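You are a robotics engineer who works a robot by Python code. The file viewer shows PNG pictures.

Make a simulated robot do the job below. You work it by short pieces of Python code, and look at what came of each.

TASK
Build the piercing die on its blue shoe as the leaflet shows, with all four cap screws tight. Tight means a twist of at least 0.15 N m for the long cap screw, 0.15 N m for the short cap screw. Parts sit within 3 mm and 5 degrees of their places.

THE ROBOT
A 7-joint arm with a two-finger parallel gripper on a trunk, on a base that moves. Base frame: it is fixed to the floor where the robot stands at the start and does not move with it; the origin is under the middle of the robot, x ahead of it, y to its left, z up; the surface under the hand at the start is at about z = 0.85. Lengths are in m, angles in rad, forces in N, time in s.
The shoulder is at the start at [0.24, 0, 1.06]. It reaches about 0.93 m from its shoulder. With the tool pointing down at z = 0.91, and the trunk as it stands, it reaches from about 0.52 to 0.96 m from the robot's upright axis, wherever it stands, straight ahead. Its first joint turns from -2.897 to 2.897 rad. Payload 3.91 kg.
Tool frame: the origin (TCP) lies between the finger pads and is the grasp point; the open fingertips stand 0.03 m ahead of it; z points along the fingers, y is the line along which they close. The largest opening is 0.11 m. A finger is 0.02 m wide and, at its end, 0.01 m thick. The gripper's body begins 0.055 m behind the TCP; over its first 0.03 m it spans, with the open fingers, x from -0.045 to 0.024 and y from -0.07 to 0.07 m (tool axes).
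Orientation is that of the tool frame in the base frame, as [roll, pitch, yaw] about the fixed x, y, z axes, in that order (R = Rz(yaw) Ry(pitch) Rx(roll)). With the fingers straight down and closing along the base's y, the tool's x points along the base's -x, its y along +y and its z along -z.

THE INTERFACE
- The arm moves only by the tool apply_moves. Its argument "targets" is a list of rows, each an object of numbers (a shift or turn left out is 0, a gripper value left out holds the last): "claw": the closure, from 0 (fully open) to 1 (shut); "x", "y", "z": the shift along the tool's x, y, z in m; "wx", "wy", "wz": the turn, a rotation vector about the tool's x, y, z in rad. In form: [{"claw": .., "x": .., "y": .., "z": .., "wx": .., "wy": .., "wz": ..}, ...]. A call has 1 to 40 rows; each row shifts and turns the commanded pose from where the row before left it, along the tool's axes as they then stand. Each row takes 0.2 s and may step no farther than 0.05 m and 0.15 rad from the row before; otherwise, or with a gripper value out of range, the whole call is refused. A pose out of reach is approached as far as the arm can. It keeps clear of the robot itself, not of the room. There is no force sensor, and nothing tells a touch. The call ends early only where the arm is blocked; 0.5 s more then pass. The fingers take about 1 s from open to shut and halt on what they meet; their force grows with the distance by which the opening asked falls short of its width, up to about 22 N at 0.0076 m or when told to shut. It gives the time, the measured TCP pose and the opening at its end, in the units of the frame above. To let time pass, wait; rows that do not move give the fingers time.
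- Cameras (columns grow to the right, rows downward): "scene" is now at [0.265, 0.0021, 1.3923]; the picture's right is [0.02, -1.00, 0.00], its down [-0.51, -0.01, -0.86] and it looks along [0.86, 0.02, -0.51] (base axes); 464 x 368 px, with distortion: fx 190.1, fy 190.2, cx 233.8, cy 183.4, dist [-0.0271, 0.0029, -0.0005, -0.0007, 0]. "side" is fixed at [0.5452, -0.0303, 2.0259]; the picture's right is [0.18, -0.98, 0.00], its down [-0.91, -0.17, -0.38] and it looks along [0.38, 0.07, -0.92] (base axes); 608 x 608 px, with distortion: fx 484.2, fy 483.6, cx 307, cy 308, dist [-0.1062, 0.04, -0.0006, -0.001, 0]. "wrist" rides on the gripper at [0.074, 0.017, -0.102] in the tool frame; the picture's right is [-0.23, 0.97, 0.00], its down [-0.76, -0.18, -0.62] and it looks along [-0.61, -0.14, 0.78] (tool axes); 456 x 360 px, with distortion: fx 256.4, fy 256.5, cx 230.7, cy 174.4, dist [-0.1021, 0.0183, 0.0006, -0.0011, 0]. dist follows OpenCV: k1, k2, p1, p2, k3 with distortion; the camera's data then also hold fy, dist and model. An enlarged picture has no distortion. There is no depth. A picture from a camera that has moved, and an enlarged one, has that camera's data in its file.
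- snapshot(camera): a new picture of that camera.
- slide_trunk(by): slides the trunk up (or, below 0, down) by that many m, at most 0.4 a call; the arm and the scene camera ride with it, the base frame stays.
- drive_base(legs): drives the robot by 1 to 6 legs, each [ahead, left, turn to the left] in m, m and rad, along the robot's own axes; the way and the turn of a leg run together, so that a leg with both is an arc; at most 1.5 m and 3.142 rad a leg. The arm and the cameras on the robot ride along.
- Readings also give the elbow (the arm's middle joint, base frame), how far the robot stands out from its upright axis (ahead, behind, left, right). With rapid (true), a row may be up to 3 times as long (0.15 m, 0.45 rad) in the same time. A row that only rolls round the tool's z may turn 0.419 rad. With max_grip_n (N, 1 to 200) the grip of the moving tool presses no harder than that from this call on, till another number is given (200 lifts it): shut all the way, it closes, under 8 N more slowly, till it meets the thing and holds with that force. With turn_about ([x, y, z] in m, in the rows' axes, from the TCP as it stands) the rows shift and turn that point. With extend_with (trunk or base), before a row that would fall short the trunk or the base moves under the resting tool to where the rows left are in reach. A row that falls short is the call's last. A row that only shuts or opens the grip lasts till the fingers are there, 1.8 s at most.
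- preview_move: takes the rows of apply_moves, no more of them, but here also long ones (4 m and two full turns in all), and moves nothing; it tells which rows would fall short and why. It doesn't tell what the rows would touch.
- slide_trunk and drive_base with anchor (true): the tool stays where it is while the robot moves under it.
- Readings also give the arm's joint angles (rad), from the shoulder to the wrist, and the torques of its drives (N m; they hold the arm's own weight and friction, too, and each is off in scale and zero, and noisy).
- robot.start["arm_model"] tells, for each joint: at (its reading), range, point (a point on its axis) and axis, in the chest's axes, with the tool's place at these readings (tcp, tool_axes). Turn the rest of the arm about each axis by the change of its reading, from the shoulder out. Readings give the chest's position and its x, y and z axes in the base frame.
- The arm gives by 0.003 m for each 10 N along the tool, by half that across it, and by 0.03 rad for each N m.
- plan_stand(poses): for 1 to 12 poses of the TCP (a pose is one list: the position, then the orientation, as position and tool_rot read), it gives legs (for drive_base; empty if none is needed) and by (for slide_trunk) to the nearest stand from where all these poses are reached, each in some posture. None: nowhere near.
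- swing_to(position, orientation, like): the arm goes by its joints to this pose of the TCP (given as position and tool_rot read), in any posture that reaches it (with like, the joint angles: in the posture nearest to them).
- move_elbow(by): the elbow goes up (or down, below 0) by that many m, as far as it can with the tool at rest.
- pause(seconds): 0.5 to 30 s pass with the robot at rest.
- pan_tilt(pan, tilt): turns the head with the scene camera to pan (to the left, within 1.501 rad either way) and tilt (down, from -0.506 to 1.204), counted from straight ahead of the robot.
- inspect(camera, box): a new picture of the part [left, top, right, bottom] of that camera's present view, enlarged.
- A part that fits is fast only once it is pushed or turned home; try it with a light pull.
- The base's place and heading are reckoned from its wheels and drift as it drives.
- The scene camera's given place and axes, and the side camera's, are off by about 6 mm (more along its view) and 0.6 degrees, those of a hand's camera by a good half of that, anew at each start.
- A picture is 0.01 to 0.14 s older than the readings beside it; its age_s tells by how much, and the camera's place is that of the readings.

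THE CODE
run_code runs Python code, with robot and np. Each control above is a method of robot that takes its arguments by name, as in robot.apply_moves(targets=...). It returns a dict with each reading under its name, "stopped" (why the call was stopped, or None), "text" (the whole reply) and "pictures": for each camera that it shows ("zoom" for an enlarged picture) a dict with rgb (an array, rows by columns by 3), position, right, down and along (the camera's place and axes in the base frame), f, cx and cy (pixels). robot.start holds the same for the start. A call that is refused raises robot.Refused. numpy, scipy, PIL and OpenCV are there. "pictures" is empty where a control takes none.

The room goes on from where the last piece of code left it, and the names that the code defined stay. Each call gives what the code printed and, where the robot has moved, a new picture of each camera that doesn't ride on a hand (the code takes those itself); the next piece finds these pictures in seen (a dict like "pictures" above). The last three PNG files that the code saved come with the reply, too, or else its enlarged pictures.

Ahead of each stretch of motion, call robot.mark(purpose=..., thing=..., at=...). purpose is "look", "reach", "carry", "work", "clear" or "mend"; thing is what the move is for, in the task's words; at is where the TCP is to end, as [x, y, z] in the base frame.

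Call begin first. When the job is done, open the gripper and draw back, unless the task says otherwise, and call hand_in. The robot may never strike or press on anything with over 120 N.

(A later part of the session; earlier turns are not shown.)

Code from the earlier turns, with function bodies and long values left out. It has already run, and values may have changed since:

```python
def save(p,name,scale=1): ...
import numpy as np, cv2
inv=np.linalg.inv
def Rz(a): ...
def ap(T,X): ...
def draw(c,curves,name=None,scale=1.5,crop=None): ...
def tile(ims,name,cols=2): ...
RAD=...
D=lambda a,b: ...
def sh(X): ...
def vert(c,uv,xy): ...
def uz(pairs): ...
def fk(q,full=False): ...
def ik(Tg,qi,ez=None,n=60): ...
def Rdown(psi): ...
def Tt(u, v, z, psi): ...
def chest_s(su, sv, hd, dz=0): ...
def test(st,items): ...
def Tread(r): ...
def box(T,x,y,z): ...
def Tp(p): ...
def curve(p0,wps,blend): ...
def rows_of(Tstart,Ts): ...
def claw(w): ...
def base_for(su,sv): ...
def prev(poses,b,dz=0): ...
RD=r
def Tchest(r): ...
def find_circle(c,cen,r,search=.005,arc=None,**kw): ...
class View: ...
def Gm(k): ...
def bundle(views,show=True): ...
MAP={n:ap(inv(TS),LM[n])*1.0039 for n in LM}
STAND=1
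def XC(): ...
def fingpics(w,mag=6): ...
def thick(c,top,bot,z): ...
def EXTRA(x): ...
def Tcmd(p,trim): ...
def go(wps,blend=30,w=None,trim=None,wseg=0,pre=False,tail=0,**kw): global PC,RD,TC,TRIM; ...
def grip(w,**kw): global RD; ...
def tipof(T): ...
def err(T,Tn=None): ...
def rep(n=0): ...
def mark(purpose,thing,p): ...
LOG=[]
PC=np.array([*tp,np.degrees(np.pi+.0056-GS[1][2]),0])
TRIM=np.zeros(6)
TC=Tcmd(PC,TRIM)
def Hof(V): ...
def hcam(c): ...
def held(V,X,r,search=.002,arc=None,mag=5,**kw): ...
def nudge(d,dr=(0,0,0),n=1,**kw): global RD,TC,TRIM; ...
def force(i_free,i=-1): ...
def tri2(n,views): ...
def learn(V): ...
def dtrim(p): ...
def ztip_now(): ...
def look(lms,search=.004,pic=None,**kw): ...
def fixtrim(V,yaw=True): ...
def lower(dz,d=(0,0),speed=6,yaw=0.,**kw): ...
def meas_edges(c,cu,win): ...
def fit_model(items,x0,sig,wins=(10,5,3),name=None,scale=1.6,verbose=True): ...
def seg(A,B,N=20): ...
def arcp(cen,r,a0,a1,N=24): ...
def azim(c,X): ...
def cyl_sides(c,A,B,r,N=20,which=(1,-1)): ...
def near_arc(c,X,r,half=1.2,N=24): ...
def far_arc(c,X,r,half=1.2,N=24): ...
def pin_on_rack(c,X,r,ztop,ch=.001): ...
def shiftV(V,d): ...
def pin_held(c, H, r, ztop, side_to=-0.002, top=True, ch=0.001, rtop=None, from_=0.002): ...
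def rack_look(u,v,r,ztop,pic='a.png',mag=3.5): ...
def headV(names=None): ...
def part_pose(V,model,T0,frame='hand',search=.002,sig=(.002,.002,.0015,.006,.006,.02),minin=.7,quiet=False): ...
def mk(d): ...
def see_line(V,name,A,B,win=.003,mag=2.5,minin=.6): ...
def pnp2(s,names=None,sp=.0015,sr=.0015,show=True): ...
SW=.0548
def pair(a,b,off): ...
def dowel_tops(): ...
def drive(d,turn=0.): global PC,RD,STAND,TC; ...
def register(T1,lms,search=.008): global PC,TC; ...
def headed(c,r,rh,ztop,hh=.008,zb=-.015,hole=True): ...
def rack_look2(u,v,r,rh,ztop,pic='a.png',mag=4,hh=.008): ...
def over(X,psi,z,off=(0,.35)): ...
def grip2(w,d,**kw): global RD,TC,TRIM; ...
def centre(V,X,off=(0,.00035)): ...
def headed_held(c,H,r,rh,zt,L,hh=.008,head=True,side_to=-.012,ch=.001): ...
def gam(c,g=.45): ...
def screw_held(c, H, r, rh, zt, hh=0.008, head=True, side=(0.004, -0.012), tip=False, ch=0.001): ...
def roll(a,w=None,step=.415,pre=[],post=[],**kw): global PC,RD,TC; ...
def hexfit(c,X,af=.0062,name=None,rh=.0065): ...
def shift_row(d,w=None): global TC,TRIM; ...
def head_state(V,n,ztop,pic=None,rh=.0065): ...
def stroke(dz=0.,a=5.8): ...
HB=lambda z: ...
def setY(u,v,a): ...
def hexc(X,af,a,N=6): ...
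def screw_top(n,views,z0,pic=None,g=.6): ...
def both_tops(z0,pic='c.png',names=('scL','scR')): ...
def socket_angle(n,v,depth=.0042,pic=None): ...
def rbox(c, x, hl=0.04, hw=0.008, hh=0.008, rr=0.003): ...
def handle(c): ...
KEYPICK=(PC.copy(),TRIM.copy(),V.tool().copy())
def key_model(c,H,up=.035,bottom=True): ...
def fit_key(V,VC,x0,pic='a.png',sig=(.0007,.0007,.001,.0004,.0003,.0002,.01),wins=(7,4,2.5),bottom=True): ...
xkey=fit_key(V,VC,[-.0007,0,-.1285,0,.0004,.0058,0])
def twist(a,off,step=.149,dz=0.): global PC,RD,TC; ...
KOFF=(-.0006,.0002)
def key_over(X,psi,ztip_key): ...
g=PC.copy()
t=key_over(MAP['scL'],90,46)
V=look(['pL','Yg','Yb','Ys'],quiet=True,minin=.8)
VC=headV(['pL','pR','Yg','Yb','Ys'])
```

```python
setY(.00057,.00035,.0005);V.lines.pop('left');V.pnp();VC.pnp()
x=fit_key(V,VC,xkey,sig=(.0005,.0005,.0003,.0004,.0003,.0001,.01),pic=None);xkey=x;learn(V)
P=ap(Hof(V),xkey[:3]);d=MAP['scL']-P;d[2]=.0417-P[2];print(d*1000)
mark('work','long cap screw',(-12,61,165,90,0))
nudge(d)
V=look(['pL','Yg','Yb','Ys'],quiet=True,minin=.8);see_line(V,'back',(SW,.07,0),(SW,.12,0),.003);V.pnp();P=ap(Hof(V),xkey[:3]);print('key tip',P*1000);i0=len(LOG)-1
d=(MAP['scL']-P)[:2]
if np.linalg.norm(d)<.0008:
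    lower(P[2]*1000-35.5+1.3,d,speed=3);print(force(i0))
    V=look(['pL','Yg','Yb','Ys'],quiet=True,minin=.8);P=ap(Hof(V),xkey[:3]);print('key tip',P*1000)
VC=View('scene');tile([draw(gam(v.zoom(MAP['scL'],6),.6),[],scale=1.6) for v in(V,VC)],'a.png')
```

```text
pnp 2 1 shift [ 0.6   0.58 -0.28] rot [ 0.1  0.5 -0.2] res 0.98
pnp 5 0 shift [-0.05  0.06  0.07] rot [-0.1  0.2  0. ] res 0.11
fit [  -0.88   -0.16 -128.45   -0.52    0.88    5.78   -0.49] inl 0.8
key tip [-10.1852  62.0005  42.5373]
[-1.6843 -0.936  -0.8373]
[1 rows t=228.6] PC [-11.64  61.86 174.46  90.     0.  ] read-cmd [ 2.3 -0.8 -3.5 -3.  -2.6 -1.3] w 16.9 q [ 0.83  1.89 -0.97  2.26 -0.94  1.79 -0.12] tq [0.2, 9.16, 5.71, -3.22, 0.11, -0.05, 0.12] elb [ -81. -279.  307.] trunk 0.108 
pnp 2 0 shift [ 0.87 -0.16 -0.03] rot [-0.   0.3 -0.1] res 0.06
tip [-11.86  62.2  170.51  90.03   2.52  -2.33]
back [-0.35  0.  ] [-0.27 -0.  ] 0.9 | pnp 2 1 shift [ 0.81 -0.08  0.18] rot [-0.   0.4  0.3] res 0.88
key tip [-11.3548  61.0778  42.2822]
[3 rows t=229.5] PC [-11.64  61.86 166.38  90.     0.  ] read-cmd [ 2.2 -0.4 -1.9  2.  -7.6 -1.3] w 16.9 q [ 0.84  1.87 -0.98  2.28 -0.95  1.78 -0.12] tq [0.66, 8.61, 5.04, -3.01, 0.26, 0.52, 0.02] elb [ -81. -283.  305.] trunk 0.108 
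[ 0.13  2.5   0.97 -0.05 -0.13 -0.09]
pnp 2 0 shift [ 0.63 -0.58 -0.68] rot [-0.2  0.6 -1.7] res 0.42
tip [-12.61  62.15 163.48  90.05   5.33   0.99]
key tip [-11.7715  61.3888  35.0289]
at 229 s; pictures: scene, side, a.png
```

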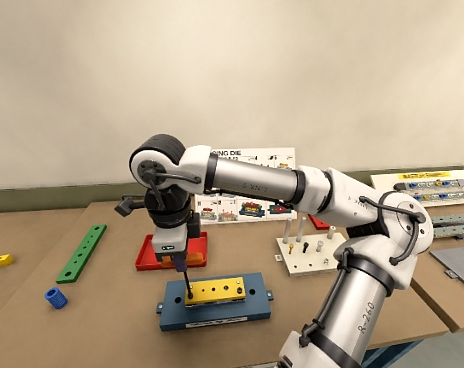

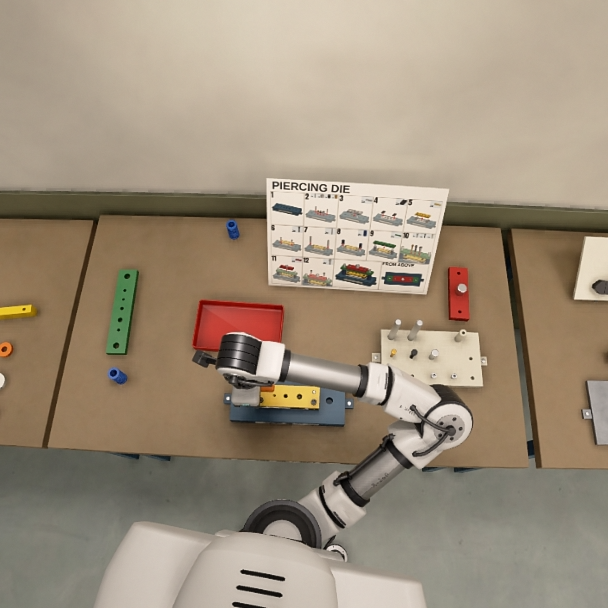

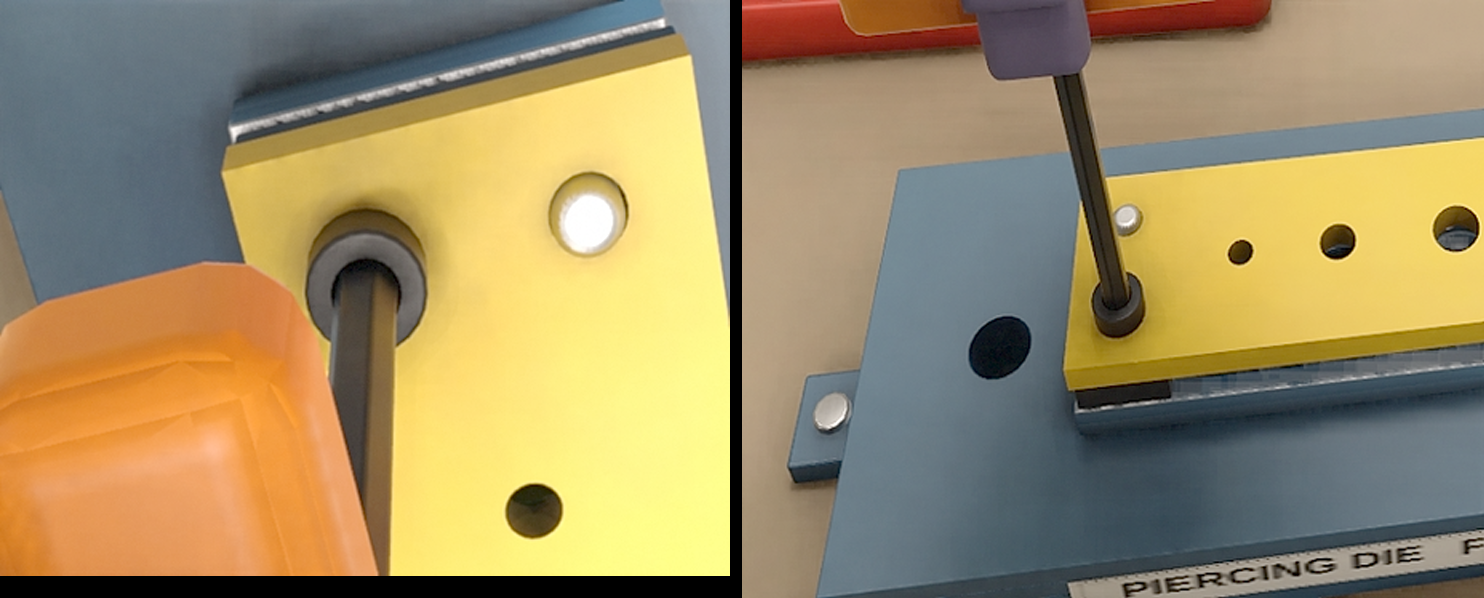

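```python
def tighten(first,qmax=2.9):
    tq=twist(first,KOFF,dz=-first*.2)
    while tq<.35 and not RD['stopped'] and RD['gripper_width']<.0183 and RD['joint angles'][6]<qmax-.15:
        tq=twist(.148 if tq<.2 else .09,KOFF)
    return tq
tighten(1.63)
V=look(['Yg','Yb','Ys','pL'],quiet=True,minin=.8,pic='b.png')
```

```text
psi -3.4 q7 1.438 tq7 0.12 w 16.9 err [ 3.5 -1.9 -2.6 -0.7 -2.   3.7] 
psi -11.9 q7 1.585 tq7 0.10 w 16.9 err [ 1.4 -1.1 -2.8 -1.2 -8.9  2.7] 
psi -20.4 q7 1.749 tq7 0.17 w 16.9 err [ 1.4 -0.9 -2.8 -2.2 -7.7  1.7] 
psi -28.8 q7 1.861 tq7 0.31 w 16.9 err [ 3.5 -1.7 -2.7  0.  -1.2  8.7] 
psi -34.0 q7 1.979 tq7 0.39 w 16.9 err [ 3.7 -1.9 -2.7 -1.6 -1.3  9.7] 
psi -39.1 q7 2.053 tq7 0.45 w 16.9 err [ 3.6 -1.9 -2.7  0.8 -3.2  8.7] 
pnp 2 0 shift [ 0.53 -1.43 -0.43] rot [ 0.3  0.2 -0.1] res 0.15
tip [-12.24  60.51 163.42 -38.52   2.18   2.3 ]
at 235 s; pictures: scene, side, b.png
```

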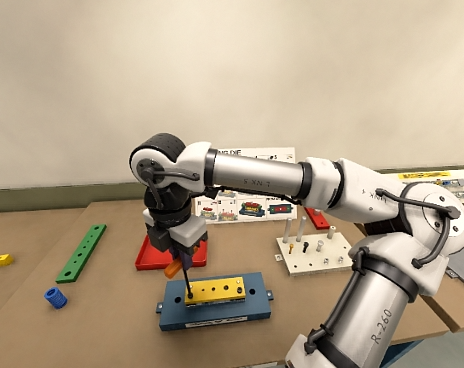

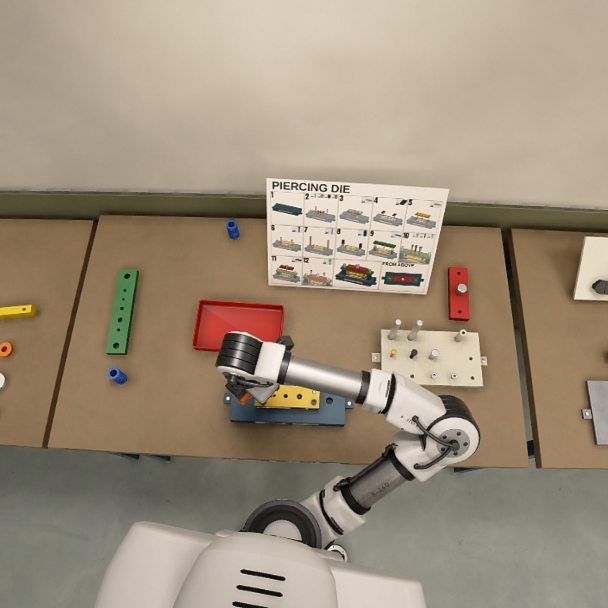

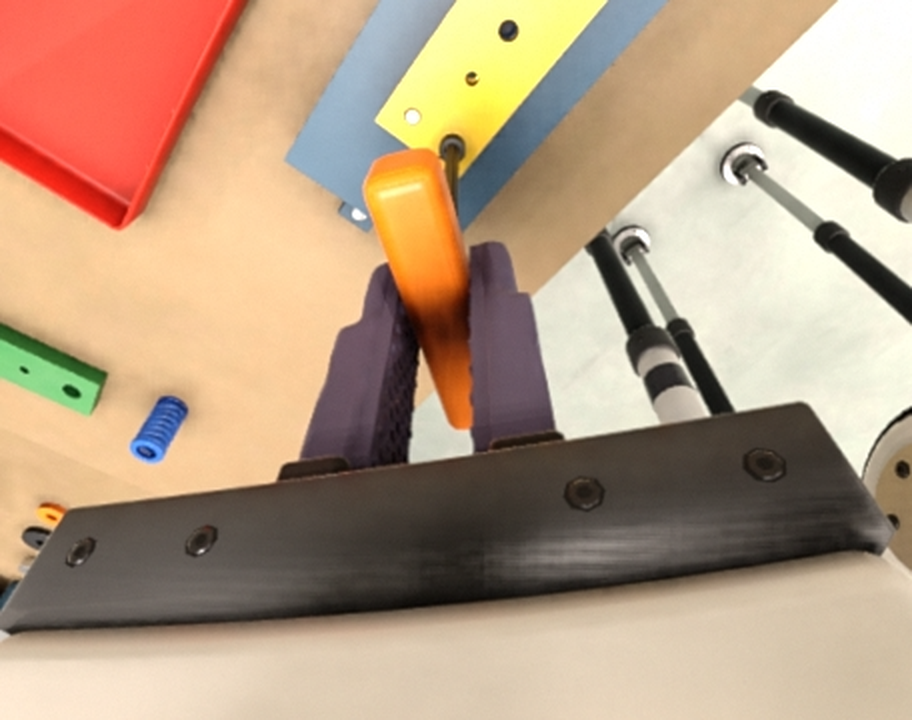

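```python
MAP['bore']=np.array([.1701,-.42,.034]);RAD['bore']=.0039;VS2=View('side');o=VS2.see(['bore'],.002)
if 'bore' in o: MAP['bore']=o['bore']['c'];RAD['bore']=o['bore']['r']
mark('carry','hex key',(170,-420,98,-90,0))
g=PC.copy();t=key_over(MAP['bore'],-90,41)
go([(g[0],g[1],g[2]+1,g[3]+4,0,5),(g[0],g[1],g[2]+28,g[3]+4,0,10),(t[0],t[1],t[2]+25,-90,0),t+(12,)],blend=[.5,14,16],trim=KEYPICK[1])
V=look(['k1','k2','k3','k4','redN','redF'],quiet=True,pic='b.png');VC=headV(['k1','k2','k3','k4','redN','pR'])
x=fit_key(V,VC,xkey,sig=(.0005,.0005,.0003,.0004,.0003,.0001,.01));print(MAP['bore']*1000)
```

```text
bore: d=[ 0.55 -0.35] D=7.41 in=1.00 | 
[22 rows t=239.9] PC [ 170.81 -421.23  169.45  -90.      0.  ] read-cmd [ 3.5 -0.5 -0.8 -0.   1.6  5.3] w 16.9 q [ 1.13  1.9  -1.43  1.06 -1.35  1.85  1.4 ] tq [-0.08, 16.3, 6.7, -1.19, 0.13, 0.04, 0.13] elb [-162. -331.  296.] trunk 0.108 
pnp 6 0 shift [-0.6  -1.68  0.05] rot [-0.6  1.2  1.8] res 0.56
tip [ 171.52 -421.78  169.    -89.66    0.19    0.61]
pnp 6 0 shift [ 0.07  0.06 -0.15] rot [ 0.1  0.1 -0.2] res 0.12
fit [  -0.09    0.22 -128.1    -0.53    0.28    5.79   -0.67] inl 0.97
key tip [ 171.7575 -421.6028   40.9009]
[ 170.6529 -420.3485   34.    ]
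at 240 s; pictures: scene, side, b.png, a.png
```

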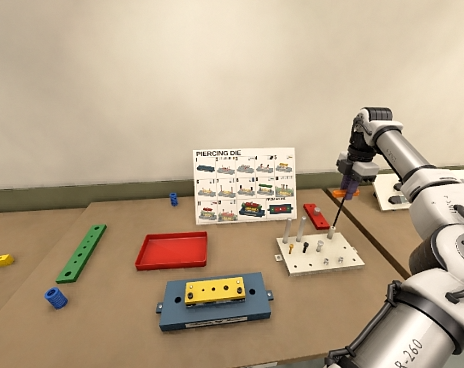

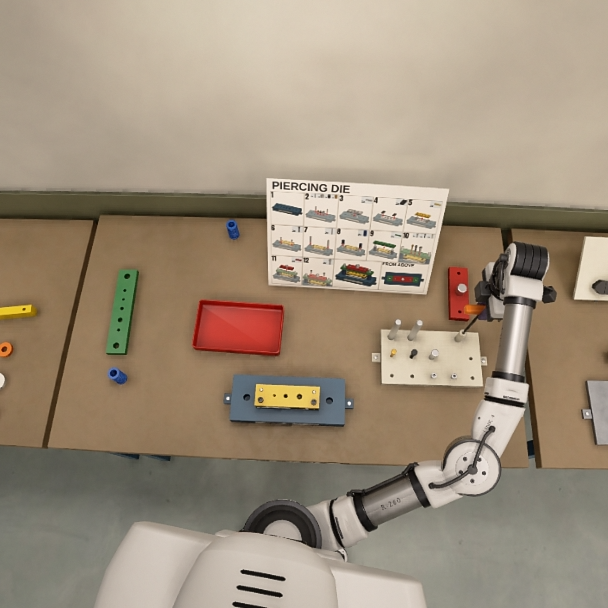

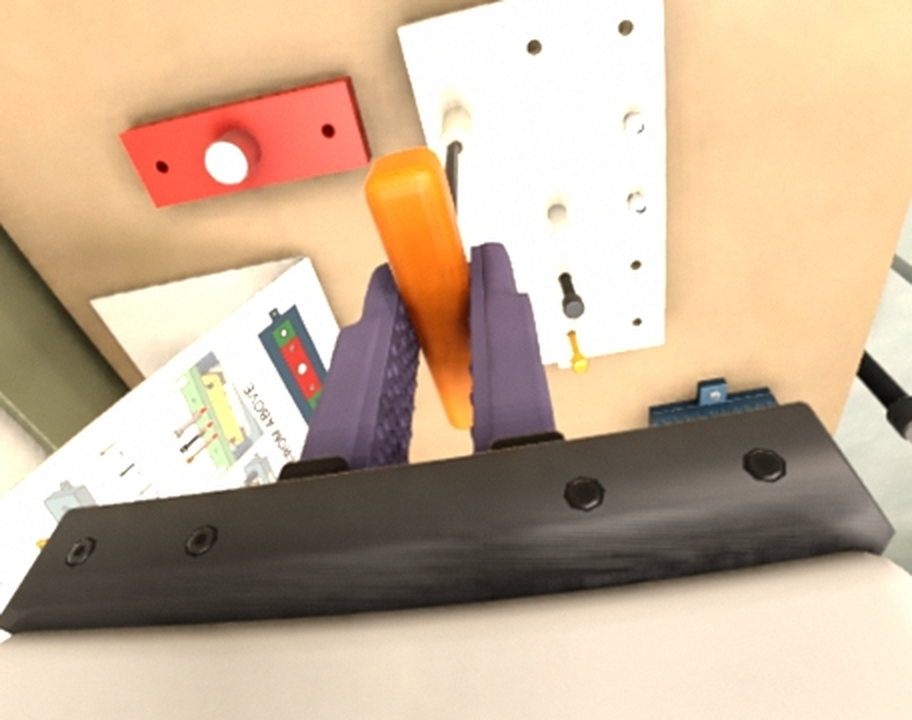

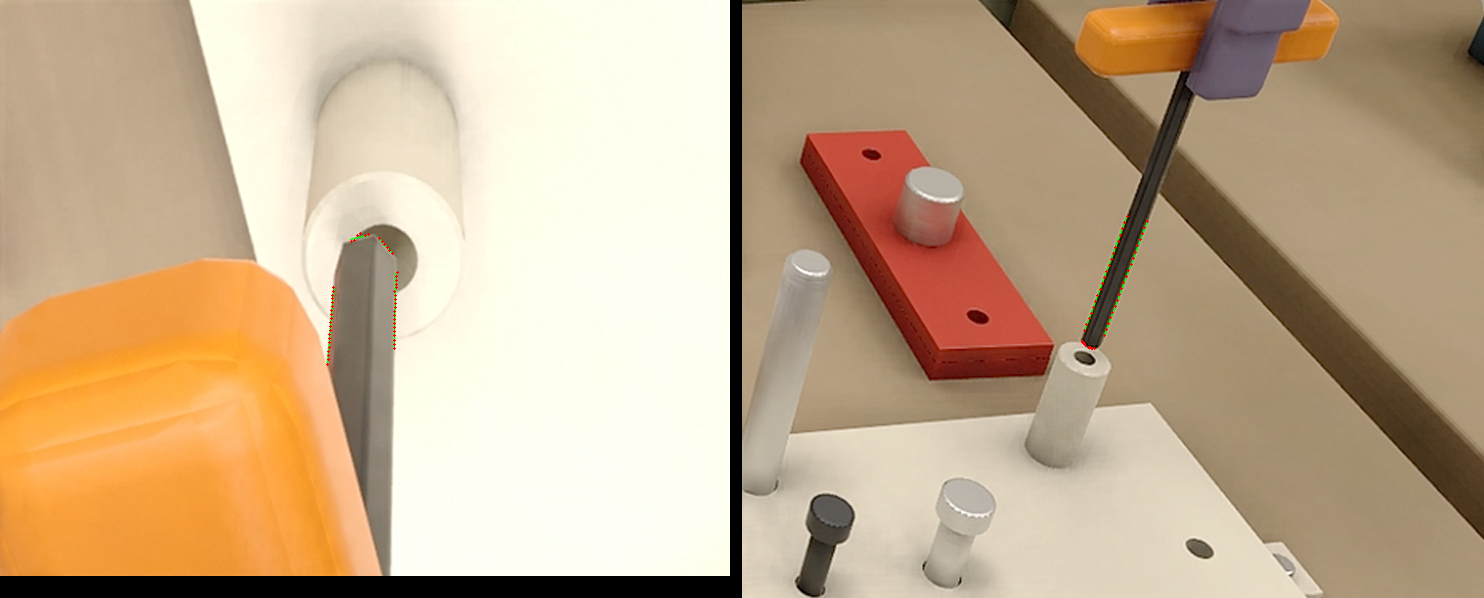

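```python
xkey=x;learn(V);MAP['bore']=np.array([.1703,-.42,.035]);P=ap(Hof(V),xkey[:3])
mark('work','hex key',(170,-420,98,-90,0))
d=MAP['bore']-P;d[2]=.037-P[2];nudge(d,(0,0,-.005))
RK=['k1','k2','k3','k4','redN','redF']
V=look(RK,quiet=True);VC=headV(['k1','k2','k3','k4','redN','pR']);x=fit_key(V,VC,xkey,sig=(.0004,.0004,.0002,.0004,.0003,.0001,.01),wins=(3,2.5));P=ap(Hof(V),x[:3]);d=(MAP['bore']-P)[:2];print(d*1000);i0=len(LOG)-1
if np.linalg.norm(d)<.0007:
    lower(P[2]*1000-31,d*.8,speed=3);F=force(i0);print(F)
    V=look(RK,quiet=True);P=ap(Hof(V),x[:3]);print('key tip',P*1000);VC=View('scene');tile([draw(gam(v.zoom(MAP['bore'],6),.6),[],scale=1.6) for v in(V,VC)],'b.png')
```

```text
[1 rows t=240.4] PC [ 170.81 -421.23  169.45  -90.      0.  ] read-cmd [ 3.9 -0.3 -2.  -1.  -0.6  1.3] w 16.9 q [ 1.14  1.89 -1.43  1.08 -1.34  1.84  1.42] tq [-0.03, 15.97, 6.77, -1.48, 0.15, 0.06, 0.05] elb [-167. -335.  293.] trunk 0.108 
pnp 6 0 shift [-0.76 -1.75  0.25] rot [-0.2  1.2 -0.7] res 0.47
tip [ 169.93 -419.22  164.83  -90.17    0.37    0.78]
pnp 6 0 shift [-0.04  0.08 -0.18] rot [ 0.1  0.1 -0.3] res 0.14
fit [  -0.29    0.3  -128.97   -0.53    0.22    5.79   -0.91] inl 0.97
key tip [ 170.2758 -418.833    35.8611]
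[ 0.0242 -1.167 ]
at 240 s; pictures: scene, side, a.png
```

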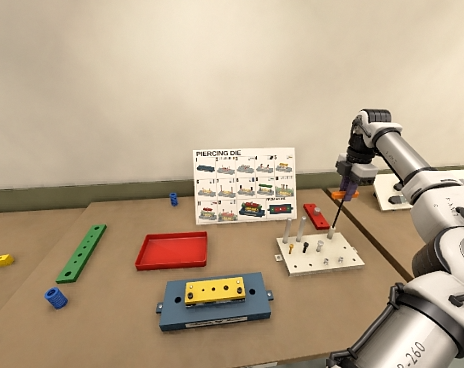

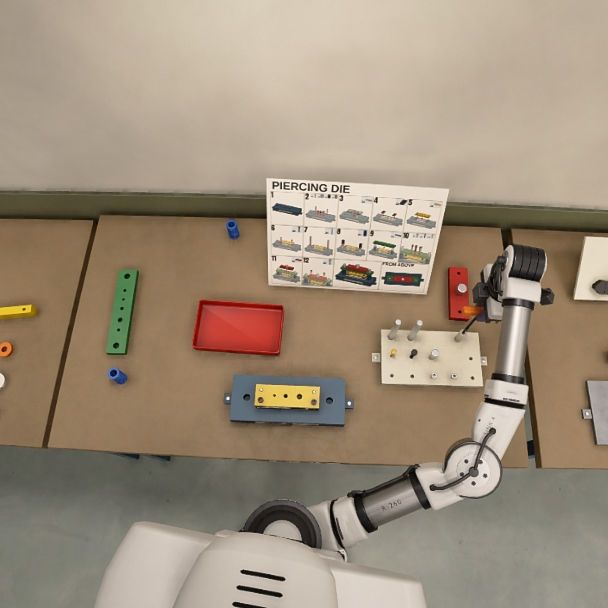

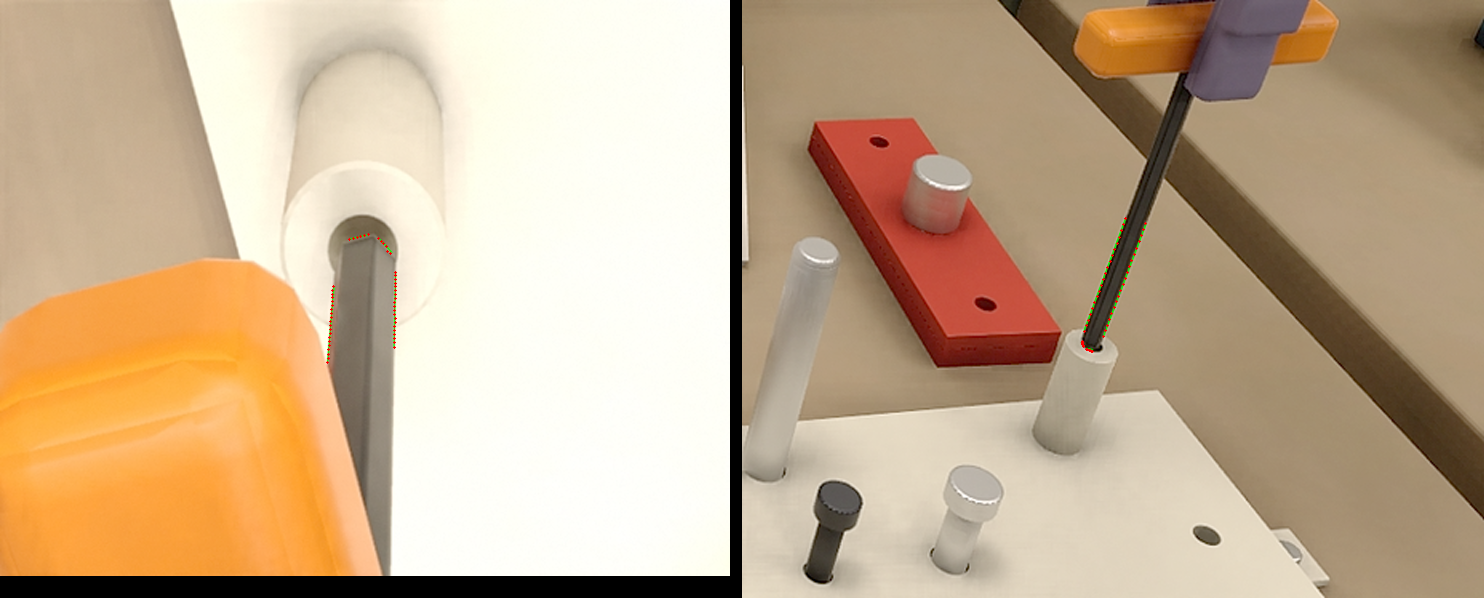

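```python
xkey=(x+xkey)/2
nudge(np.r_[d,0])
V=look(RK,quiet=True);P=ap(Hof(V),xkey[:3]);d=(MAP['bore']-P)[:2];print(P*1000,d*1000);i0=len(LOG)-1
if np.linalg.norm(d)<.0007:
    lower(P[2]*1000-31.5,d,speed=3);F=force(i0);print(F)
    V=look(RK,quiet=True);P=ap(Hof(V),xkey[:3]);print('key tip',P*1000)
VC=View('scene');tile([draw(gam(v.zoom(MAP['bore'],6),.6),[],scale=1.6) for v in(V,VC)],'b.png')
```

```text
[1 rows t=240.8] PC [ 170.81 -421.23  169.45  -90.      0.  ] read-cmd [ 3.7 -0.2 -2.3  1.  -0.6  1.3] w 16.9 q [ 1.14  1.89 -1.43  1.08 -1.34  1.84  1.42] tq [-0.27, 15.72, 6.47, -1.32, 0.03, 0.01, 0.03] elb [-167. -335.  293.] trunk 0.108 
pnp 6 0 shift [-1.35 -0.89 -0.04] rot [-0.4  1.5  1. ] res 0.48
tip [ 169.83 -420.36  164.79  -90.18    0.24    1.62]
[ 170.1171 -419.9609   36.2579] [ 0.1829 -0.0391]
[2 rows t=241.6] PC [ 170.81 -421.23  164.69  -90.      0.  ] read-cmd [ 4.  -0.5 -1.6  1.   0.6  1.3] w 16.9 q [ 1.14  1.89 -1.43  1.08 -1.35  1.84  1.42] tq [0.07, 15.83, 6.72, -1.3, 0.05, -0.01, 0.08] elb [-165. -333.  293.] trunk 0.108 
[ 0.18 -0.1  -0.36 -0.01  0.05  0.05]
pnp 6 0 shift [-0.   -2.07  0.24] rot [-1.1  0.9  1.8] res 0.45
tip [ 170.7  -420.32  160.27  -90.15   -0.75    0.52]
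key tip [ 170.8575 -420.0643   31.7383]
at 242 s; pictures: scene, side, b.png
```

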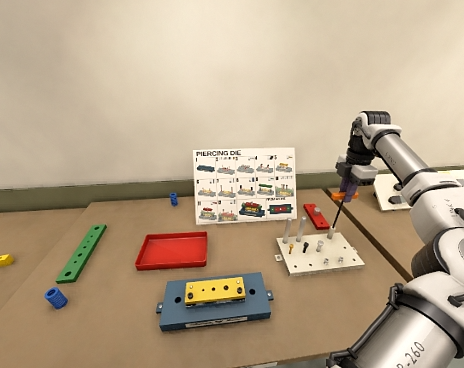

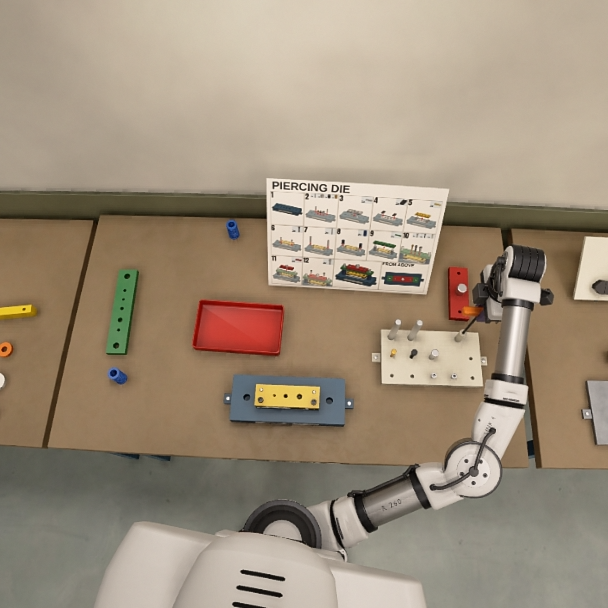

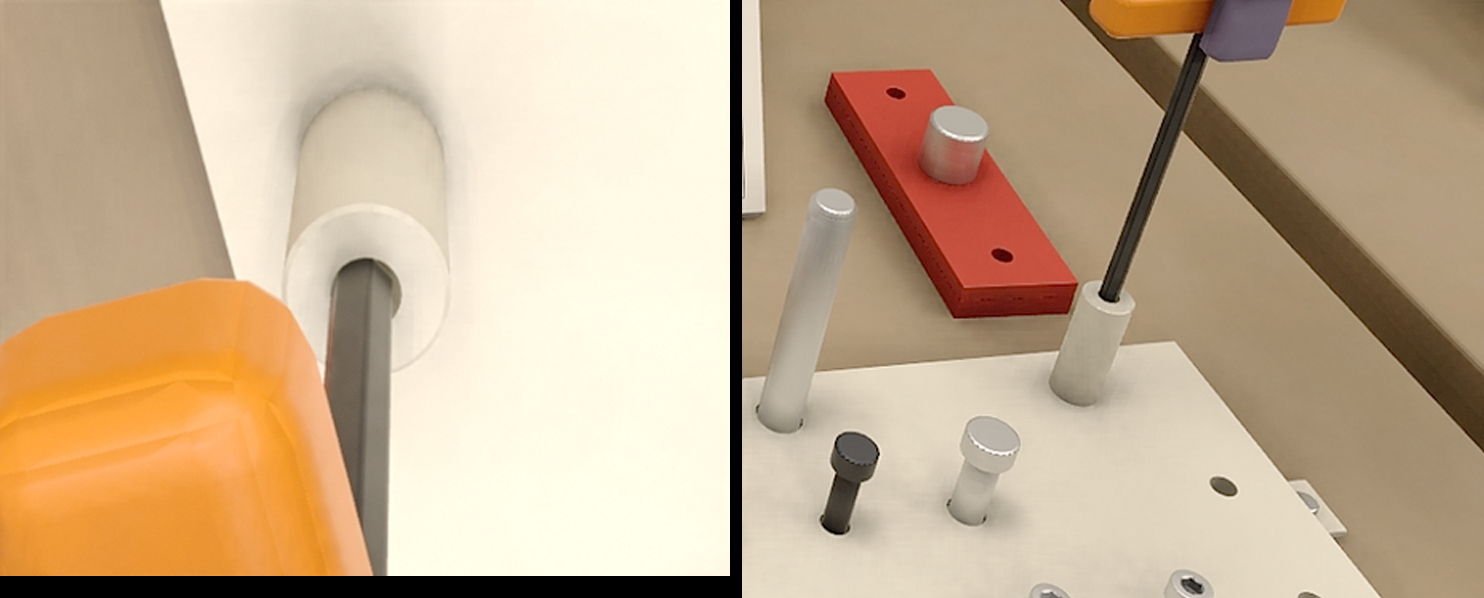

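```python
lower(ap(Hof(V),[0,0,0])[2]*1000-97.6,(-.0004,-.0003),speed=16);print(force(i0))
mark('clear','hex key',(170,-420,135,-90,0));grip(38)
t=(170,-250,112,-70,0)
mark('reach','guide post',(170,-250,66,-70,0))
go([(PC[0],PC[1],140,-90,0),(t[0],t[1],135,-70,0),t+(25,)],blend=[16,18])
V=look(RK,quiet=True,pic='b.png')
def post_model(c,r=.008,zb=-.015,hole=True,ch=.0015):
    def fun(x):
        B=np.array([x[0],x[1],zb]);A=np.array([x[0]+x[2],x[1]+x[3],x[4]]);at=lambda z:B+(A-B)*(z-zb)/(x[4]-zb)
        cu=cyl_sides(c,at(zb+.006),at(x[4]-.004),r,N=30)+[arcp(A,x[5],0,6.1)]
        if hole: cu+=[near_arc(c,B,r+.0005,1.3)]
        return cu
    return fun
VS2=View('side');VC=headV(['k1','k2','k3','k4','redN','pR'])
cs_=[V.zoom([.17,-.25,.055],2.6),VC.zoom([.17,-.25,.04],6)]
x=fit_model([(k,post_model(k)) for k in cs_],[.1702,-.25,0,0,.094,.0062],[.001,.001,.0005,.0005,.001,.0005],wins=(6,4,2.5),name='a.png')
```

```text
[5 rows t=243.0] PC [ 170.81 -421.23  102.02  -90.      0.  ] read-cmd [ 3.  -1.2 -1.7  2.  -4.6  2.3] w 16.9 q [ 1.19  1.8  -1.47  1.2  -1.38  1.74  1.47] tq [0.48, 15.52, 6.64, -1.16, -0.17, 0.34, 0.11] elb [-178. -350.  265.] trunk 0.108 
[ 1.47 -0.2  -0.15  0.12  0.01  0.07]
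[1 rows t=243.7] PC [ 170.81 -421.23  102.02  -90.      0.  ] read-cmd [ 2.8 -1.3 -1.8  2.  -4.6  2.3] w 38.1 q [ 1.2   1.8  -1.47  1.2  -1.38  1.74  1.47] tq [-0.25, 16.12, 7.07, -1.3, 0.05, 0.04, 0.08] elb [-178. -350.  265.] trunk 0.108 
[10 rows t=246.2] PC [ 170. -250.  112.  -70.    0.] read-cmd [ 2.7  0.  -1.8  0.6 -4.7 -0.8] w 38.1 q [ 1.18  1.82 -1.38  1.65 -1.31  1.74  1.6 ] tq [0.29, 12.72, 7.91, -1.36, 0.08, -0.08, 0.15] elb [-178. -341.  269.] trunk 0.108 
pnp 2 0 shift [-0.99 -0.5  -0.7 ] rot [ 0.1  0.3 -0.1] res 0.09
tip [ 167.46 -248.09  106.81  -70.31    6.54    1.95]
pnp 6 0 shift [-0.04  0.05 -0.07] rot [ 0.   0.  -0.2] res 0.2
fit [ 170.21 -250.03    0.01    0.12   93.44    6.3 ] inl 0.94
at 246 s; pictures: scene, side, b.png, a.png
```

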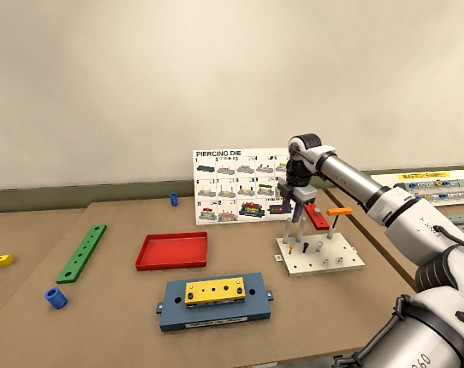

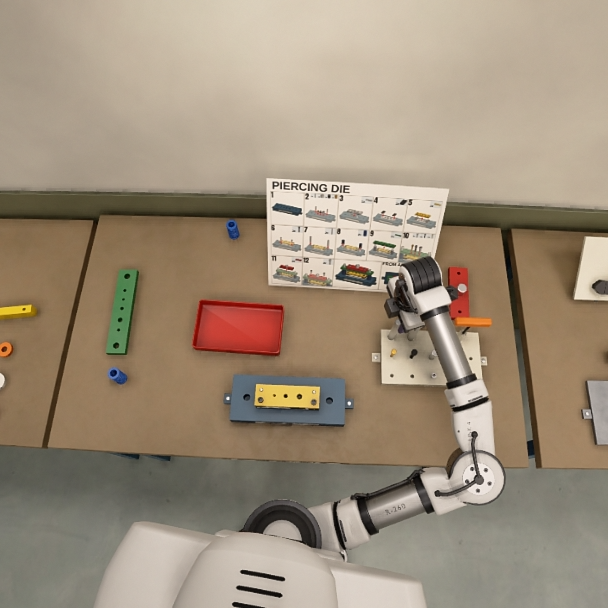

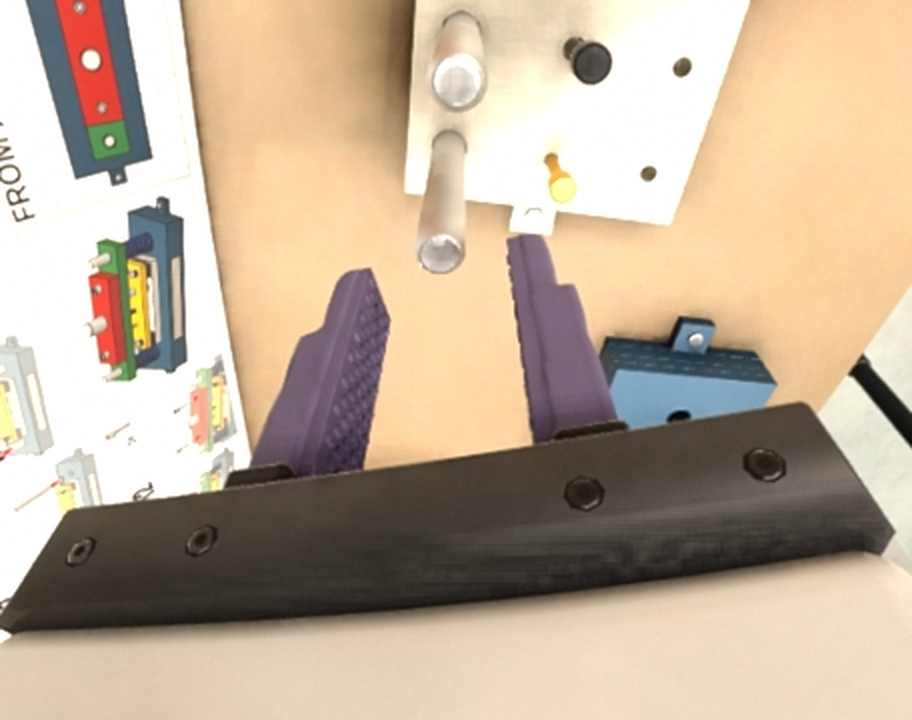

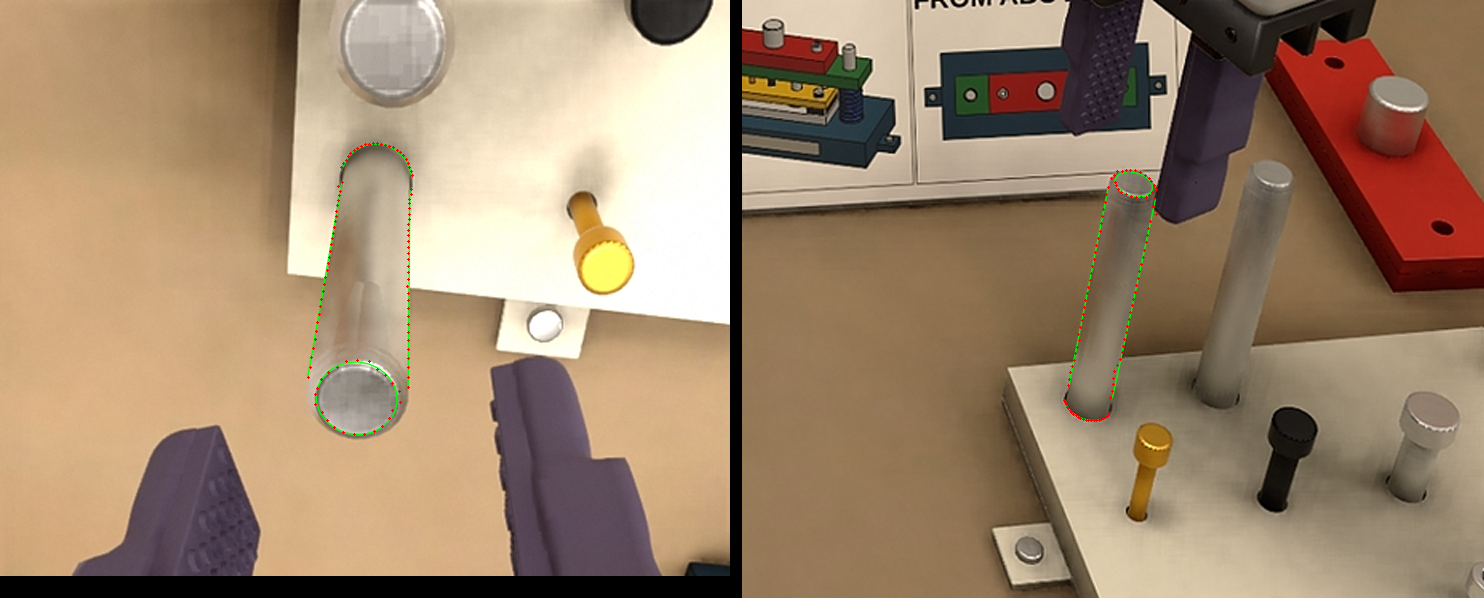

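```python
save(robot.snapshot(camera='side')['pictures']['side'],'a.png',1.6)
save(robot.snapshot(camera='wrist')['pictures']['wrist'],'b.png',2)
save(robot.snapshot(camera='scene')['pictures']['scene'],'c.png',2)
```

```text
at 246 s; pictures: a.png, b.png, c.png
```

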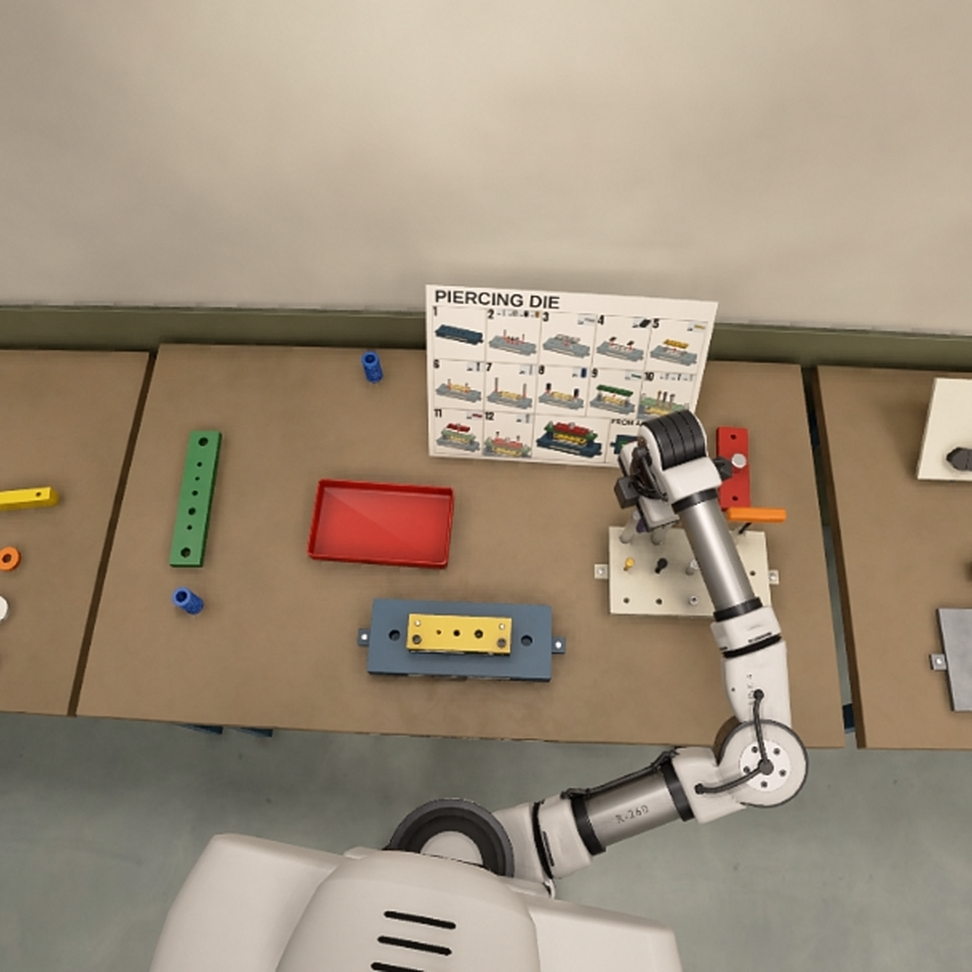

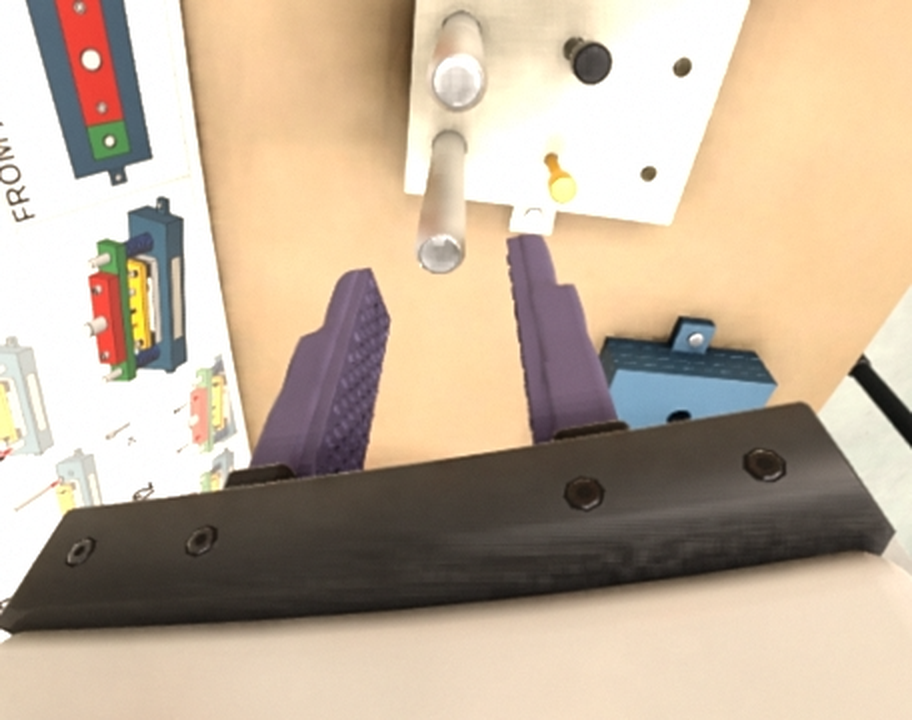

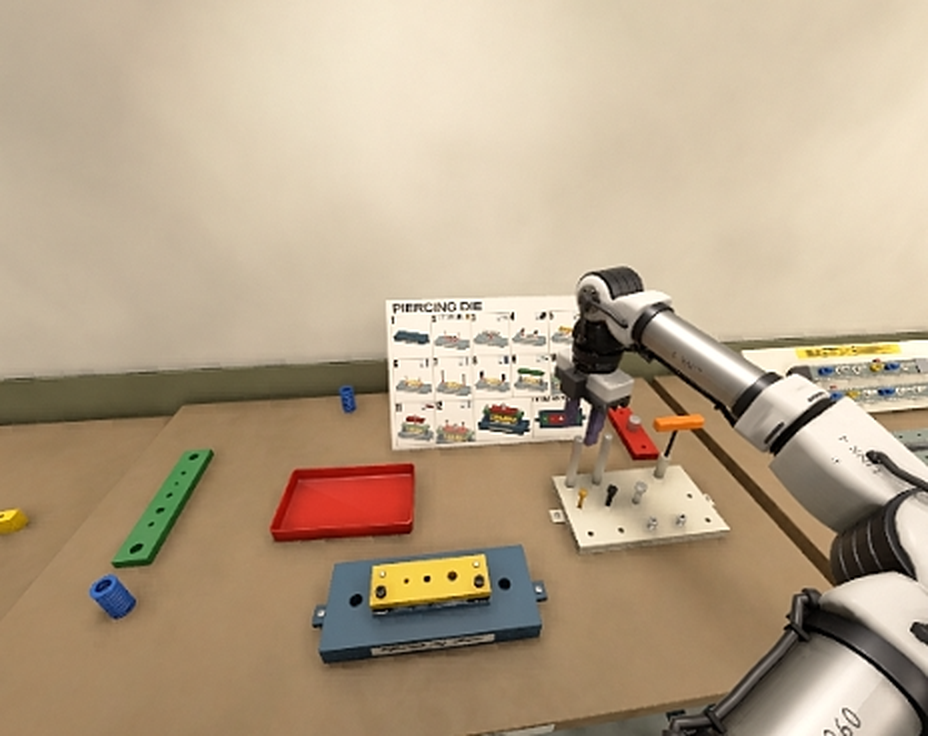

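```python
learn(V)
tgt=over((170.2,-250),-70,66)
mark('reach','guide post',tgt)
go([tgt+(15,)],trim=fixtrim(V),early=True)
V=look([],pic='b.png')
c=V.zoom([.1702,-.25,.03],2.2)
def pm(x):
    B=np.array([x[0],x[1],-.015]);A=np.array([x[0]+x[2],x[1]+x[3],x[4]]);at=lambda z:B+(A-B)*(z+.015)/(x[4]+.015)
    return cyl_sides(c,at(-.009),at(.06),.008,N=30)+[near_arc(c,B,.0085,1.3),arcp(A,x[5],0,6.1)]
xx=fit_model([(c,pm)],[.1702,-.25,0,0,.0936,.0063],[.002,.002,.0003,.0003,.001,.0002],wins=(14,7,3),name='a.png',scale=2)
print(centre(V,[xx[0]+xx[2]*.8,xx[1]+xx[3]*.8,.07])*1000)
```

```text
[4 rows t=247.4] PC [ 169.87 -250.12   66.    -70.      0.  ] read-cmd [ 1.8  0.3 -2.7  2.9 -4.9  2.8] w 38.1 q [ 1.19  1.77 -1.43  1.68 -1.36  1.68  1.59] tq [0.47, 13.26, 8.07, -1.19, 0.0, -0.02, 0.14] elb [-175. -348.  254.] trunk 0.108 

tip [ 171.5  -250.19   66.29  -69.84    5.76    1.66]
fit [ 172.03 -248.31   -0.32    0.01   94.07    6.52] inl 0.86
[-0.0504  1.7697  0.    ]
at 247 s; pictures: scene, side, b.png, a.png
```

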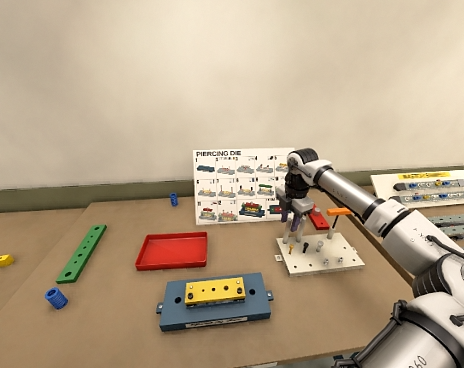

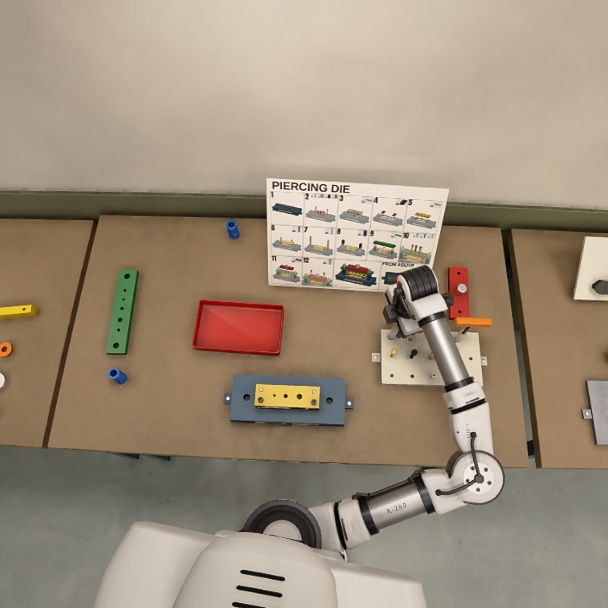

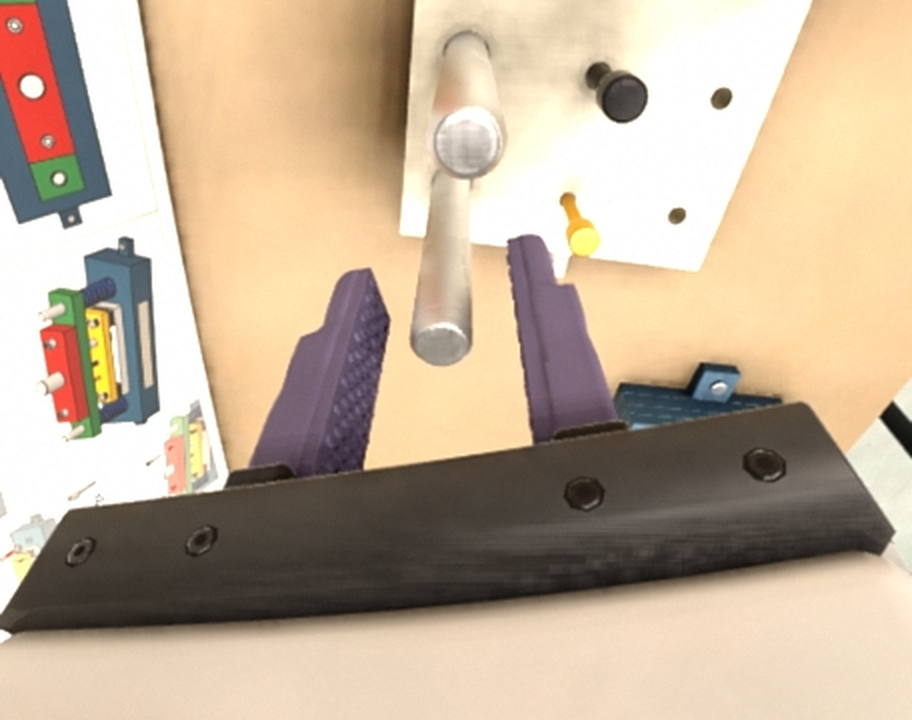

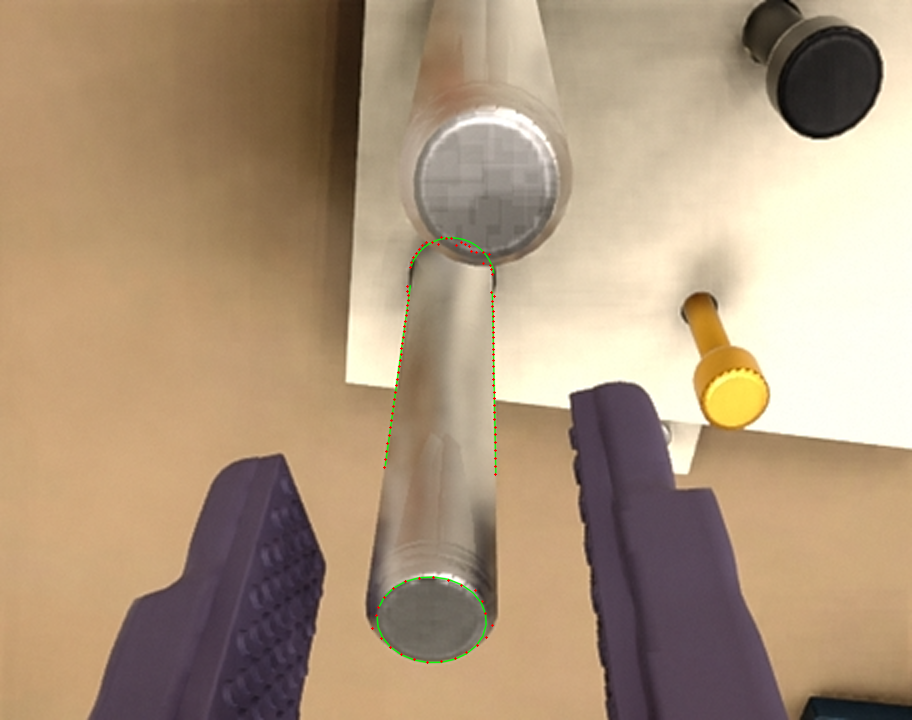

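```python
V.see(RK,.004);V.pnp()
xx=fit_model([(c,pm)],[.1702,-.25,0,0,.0936,.0063],[.002,.002,.0003,.0003,.001,.0002],wins=(14,7,3))
d=centre(V,[xx[0]+xx[2]*.8,xx[1]+xx[3]*.8,.07]);print(d*1000,tipof(V.tool()))
grip2(0,d*.9)
V=look(RK,pic='b.png')
c=V.zoom([.1702,-.25,.03],2.2)
xx=fit_model([(c,pm)],[.1702,-.25,0,0,.0936,.0063],[.002,.002,.0005,.0005,.001,.0002],wins=(14,7,3),name='a.png',scale=2)
H=Hof(V);print(ap(inv(H),[xx[0],xx[1],-.015])*1000,ap(inv(H),[xx[0]+xx[2],xx[1]+xx[3],xx[4]])*1000)
```

```text
k3: d=[1.39 1.29] D=9.13 in=1.00 | k4: d=[1.32 1.17] D=9.19 in=1.00 | 
pnp 2 0 shift [-1.51 -1.02 -0.52] rot [-0.1  0.7 -0.5] res 0.21
fit [ 170.4  -249.47   -0.26    0.01   93.74    6.51] inl 0.84
[-0.0374  1.6294  0.    ] [ 169.903  -251.2134   65.7779  -69.7958    5.5236    1.7041]
[2 rows t=248.2] PC [ 169.87 -250.12   66.    -70.      0.  ] read-cmd [ 3.3 -0.6 -1.6  2.2 -3.   1.8] w 15.8 q [ 1.18  1.77 -1.43  1.68 -1.36  1.68  1.6 ] tq [-0.4, 13.66, 7.96, -1.45, 0.05, -0.19, 0.07] elb [-173. -354.  251.] trunk 0.108 
k3: d=[1.51 0.95] D=9.12 in=1.00 | k4: d=[1.45 1.11] D=9.16 in=1.00 | 
pnp 2 0 shift [-1.07 -1.14  0.61] rot [-0.1  0.6 -0.3] res 0.16
tip [ 170.61 -250.43   65.96  -69.8     5.6     1.09]
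fit [ 170.83 -248.86   -0.21   -0.05   93.42    6.48] inl 0.73
[ -1.4763   0.2952 -80.9603] [-1.4013  0.69   27.4606]
at 248 s; pictures: scene, side, b.png, a.png
```

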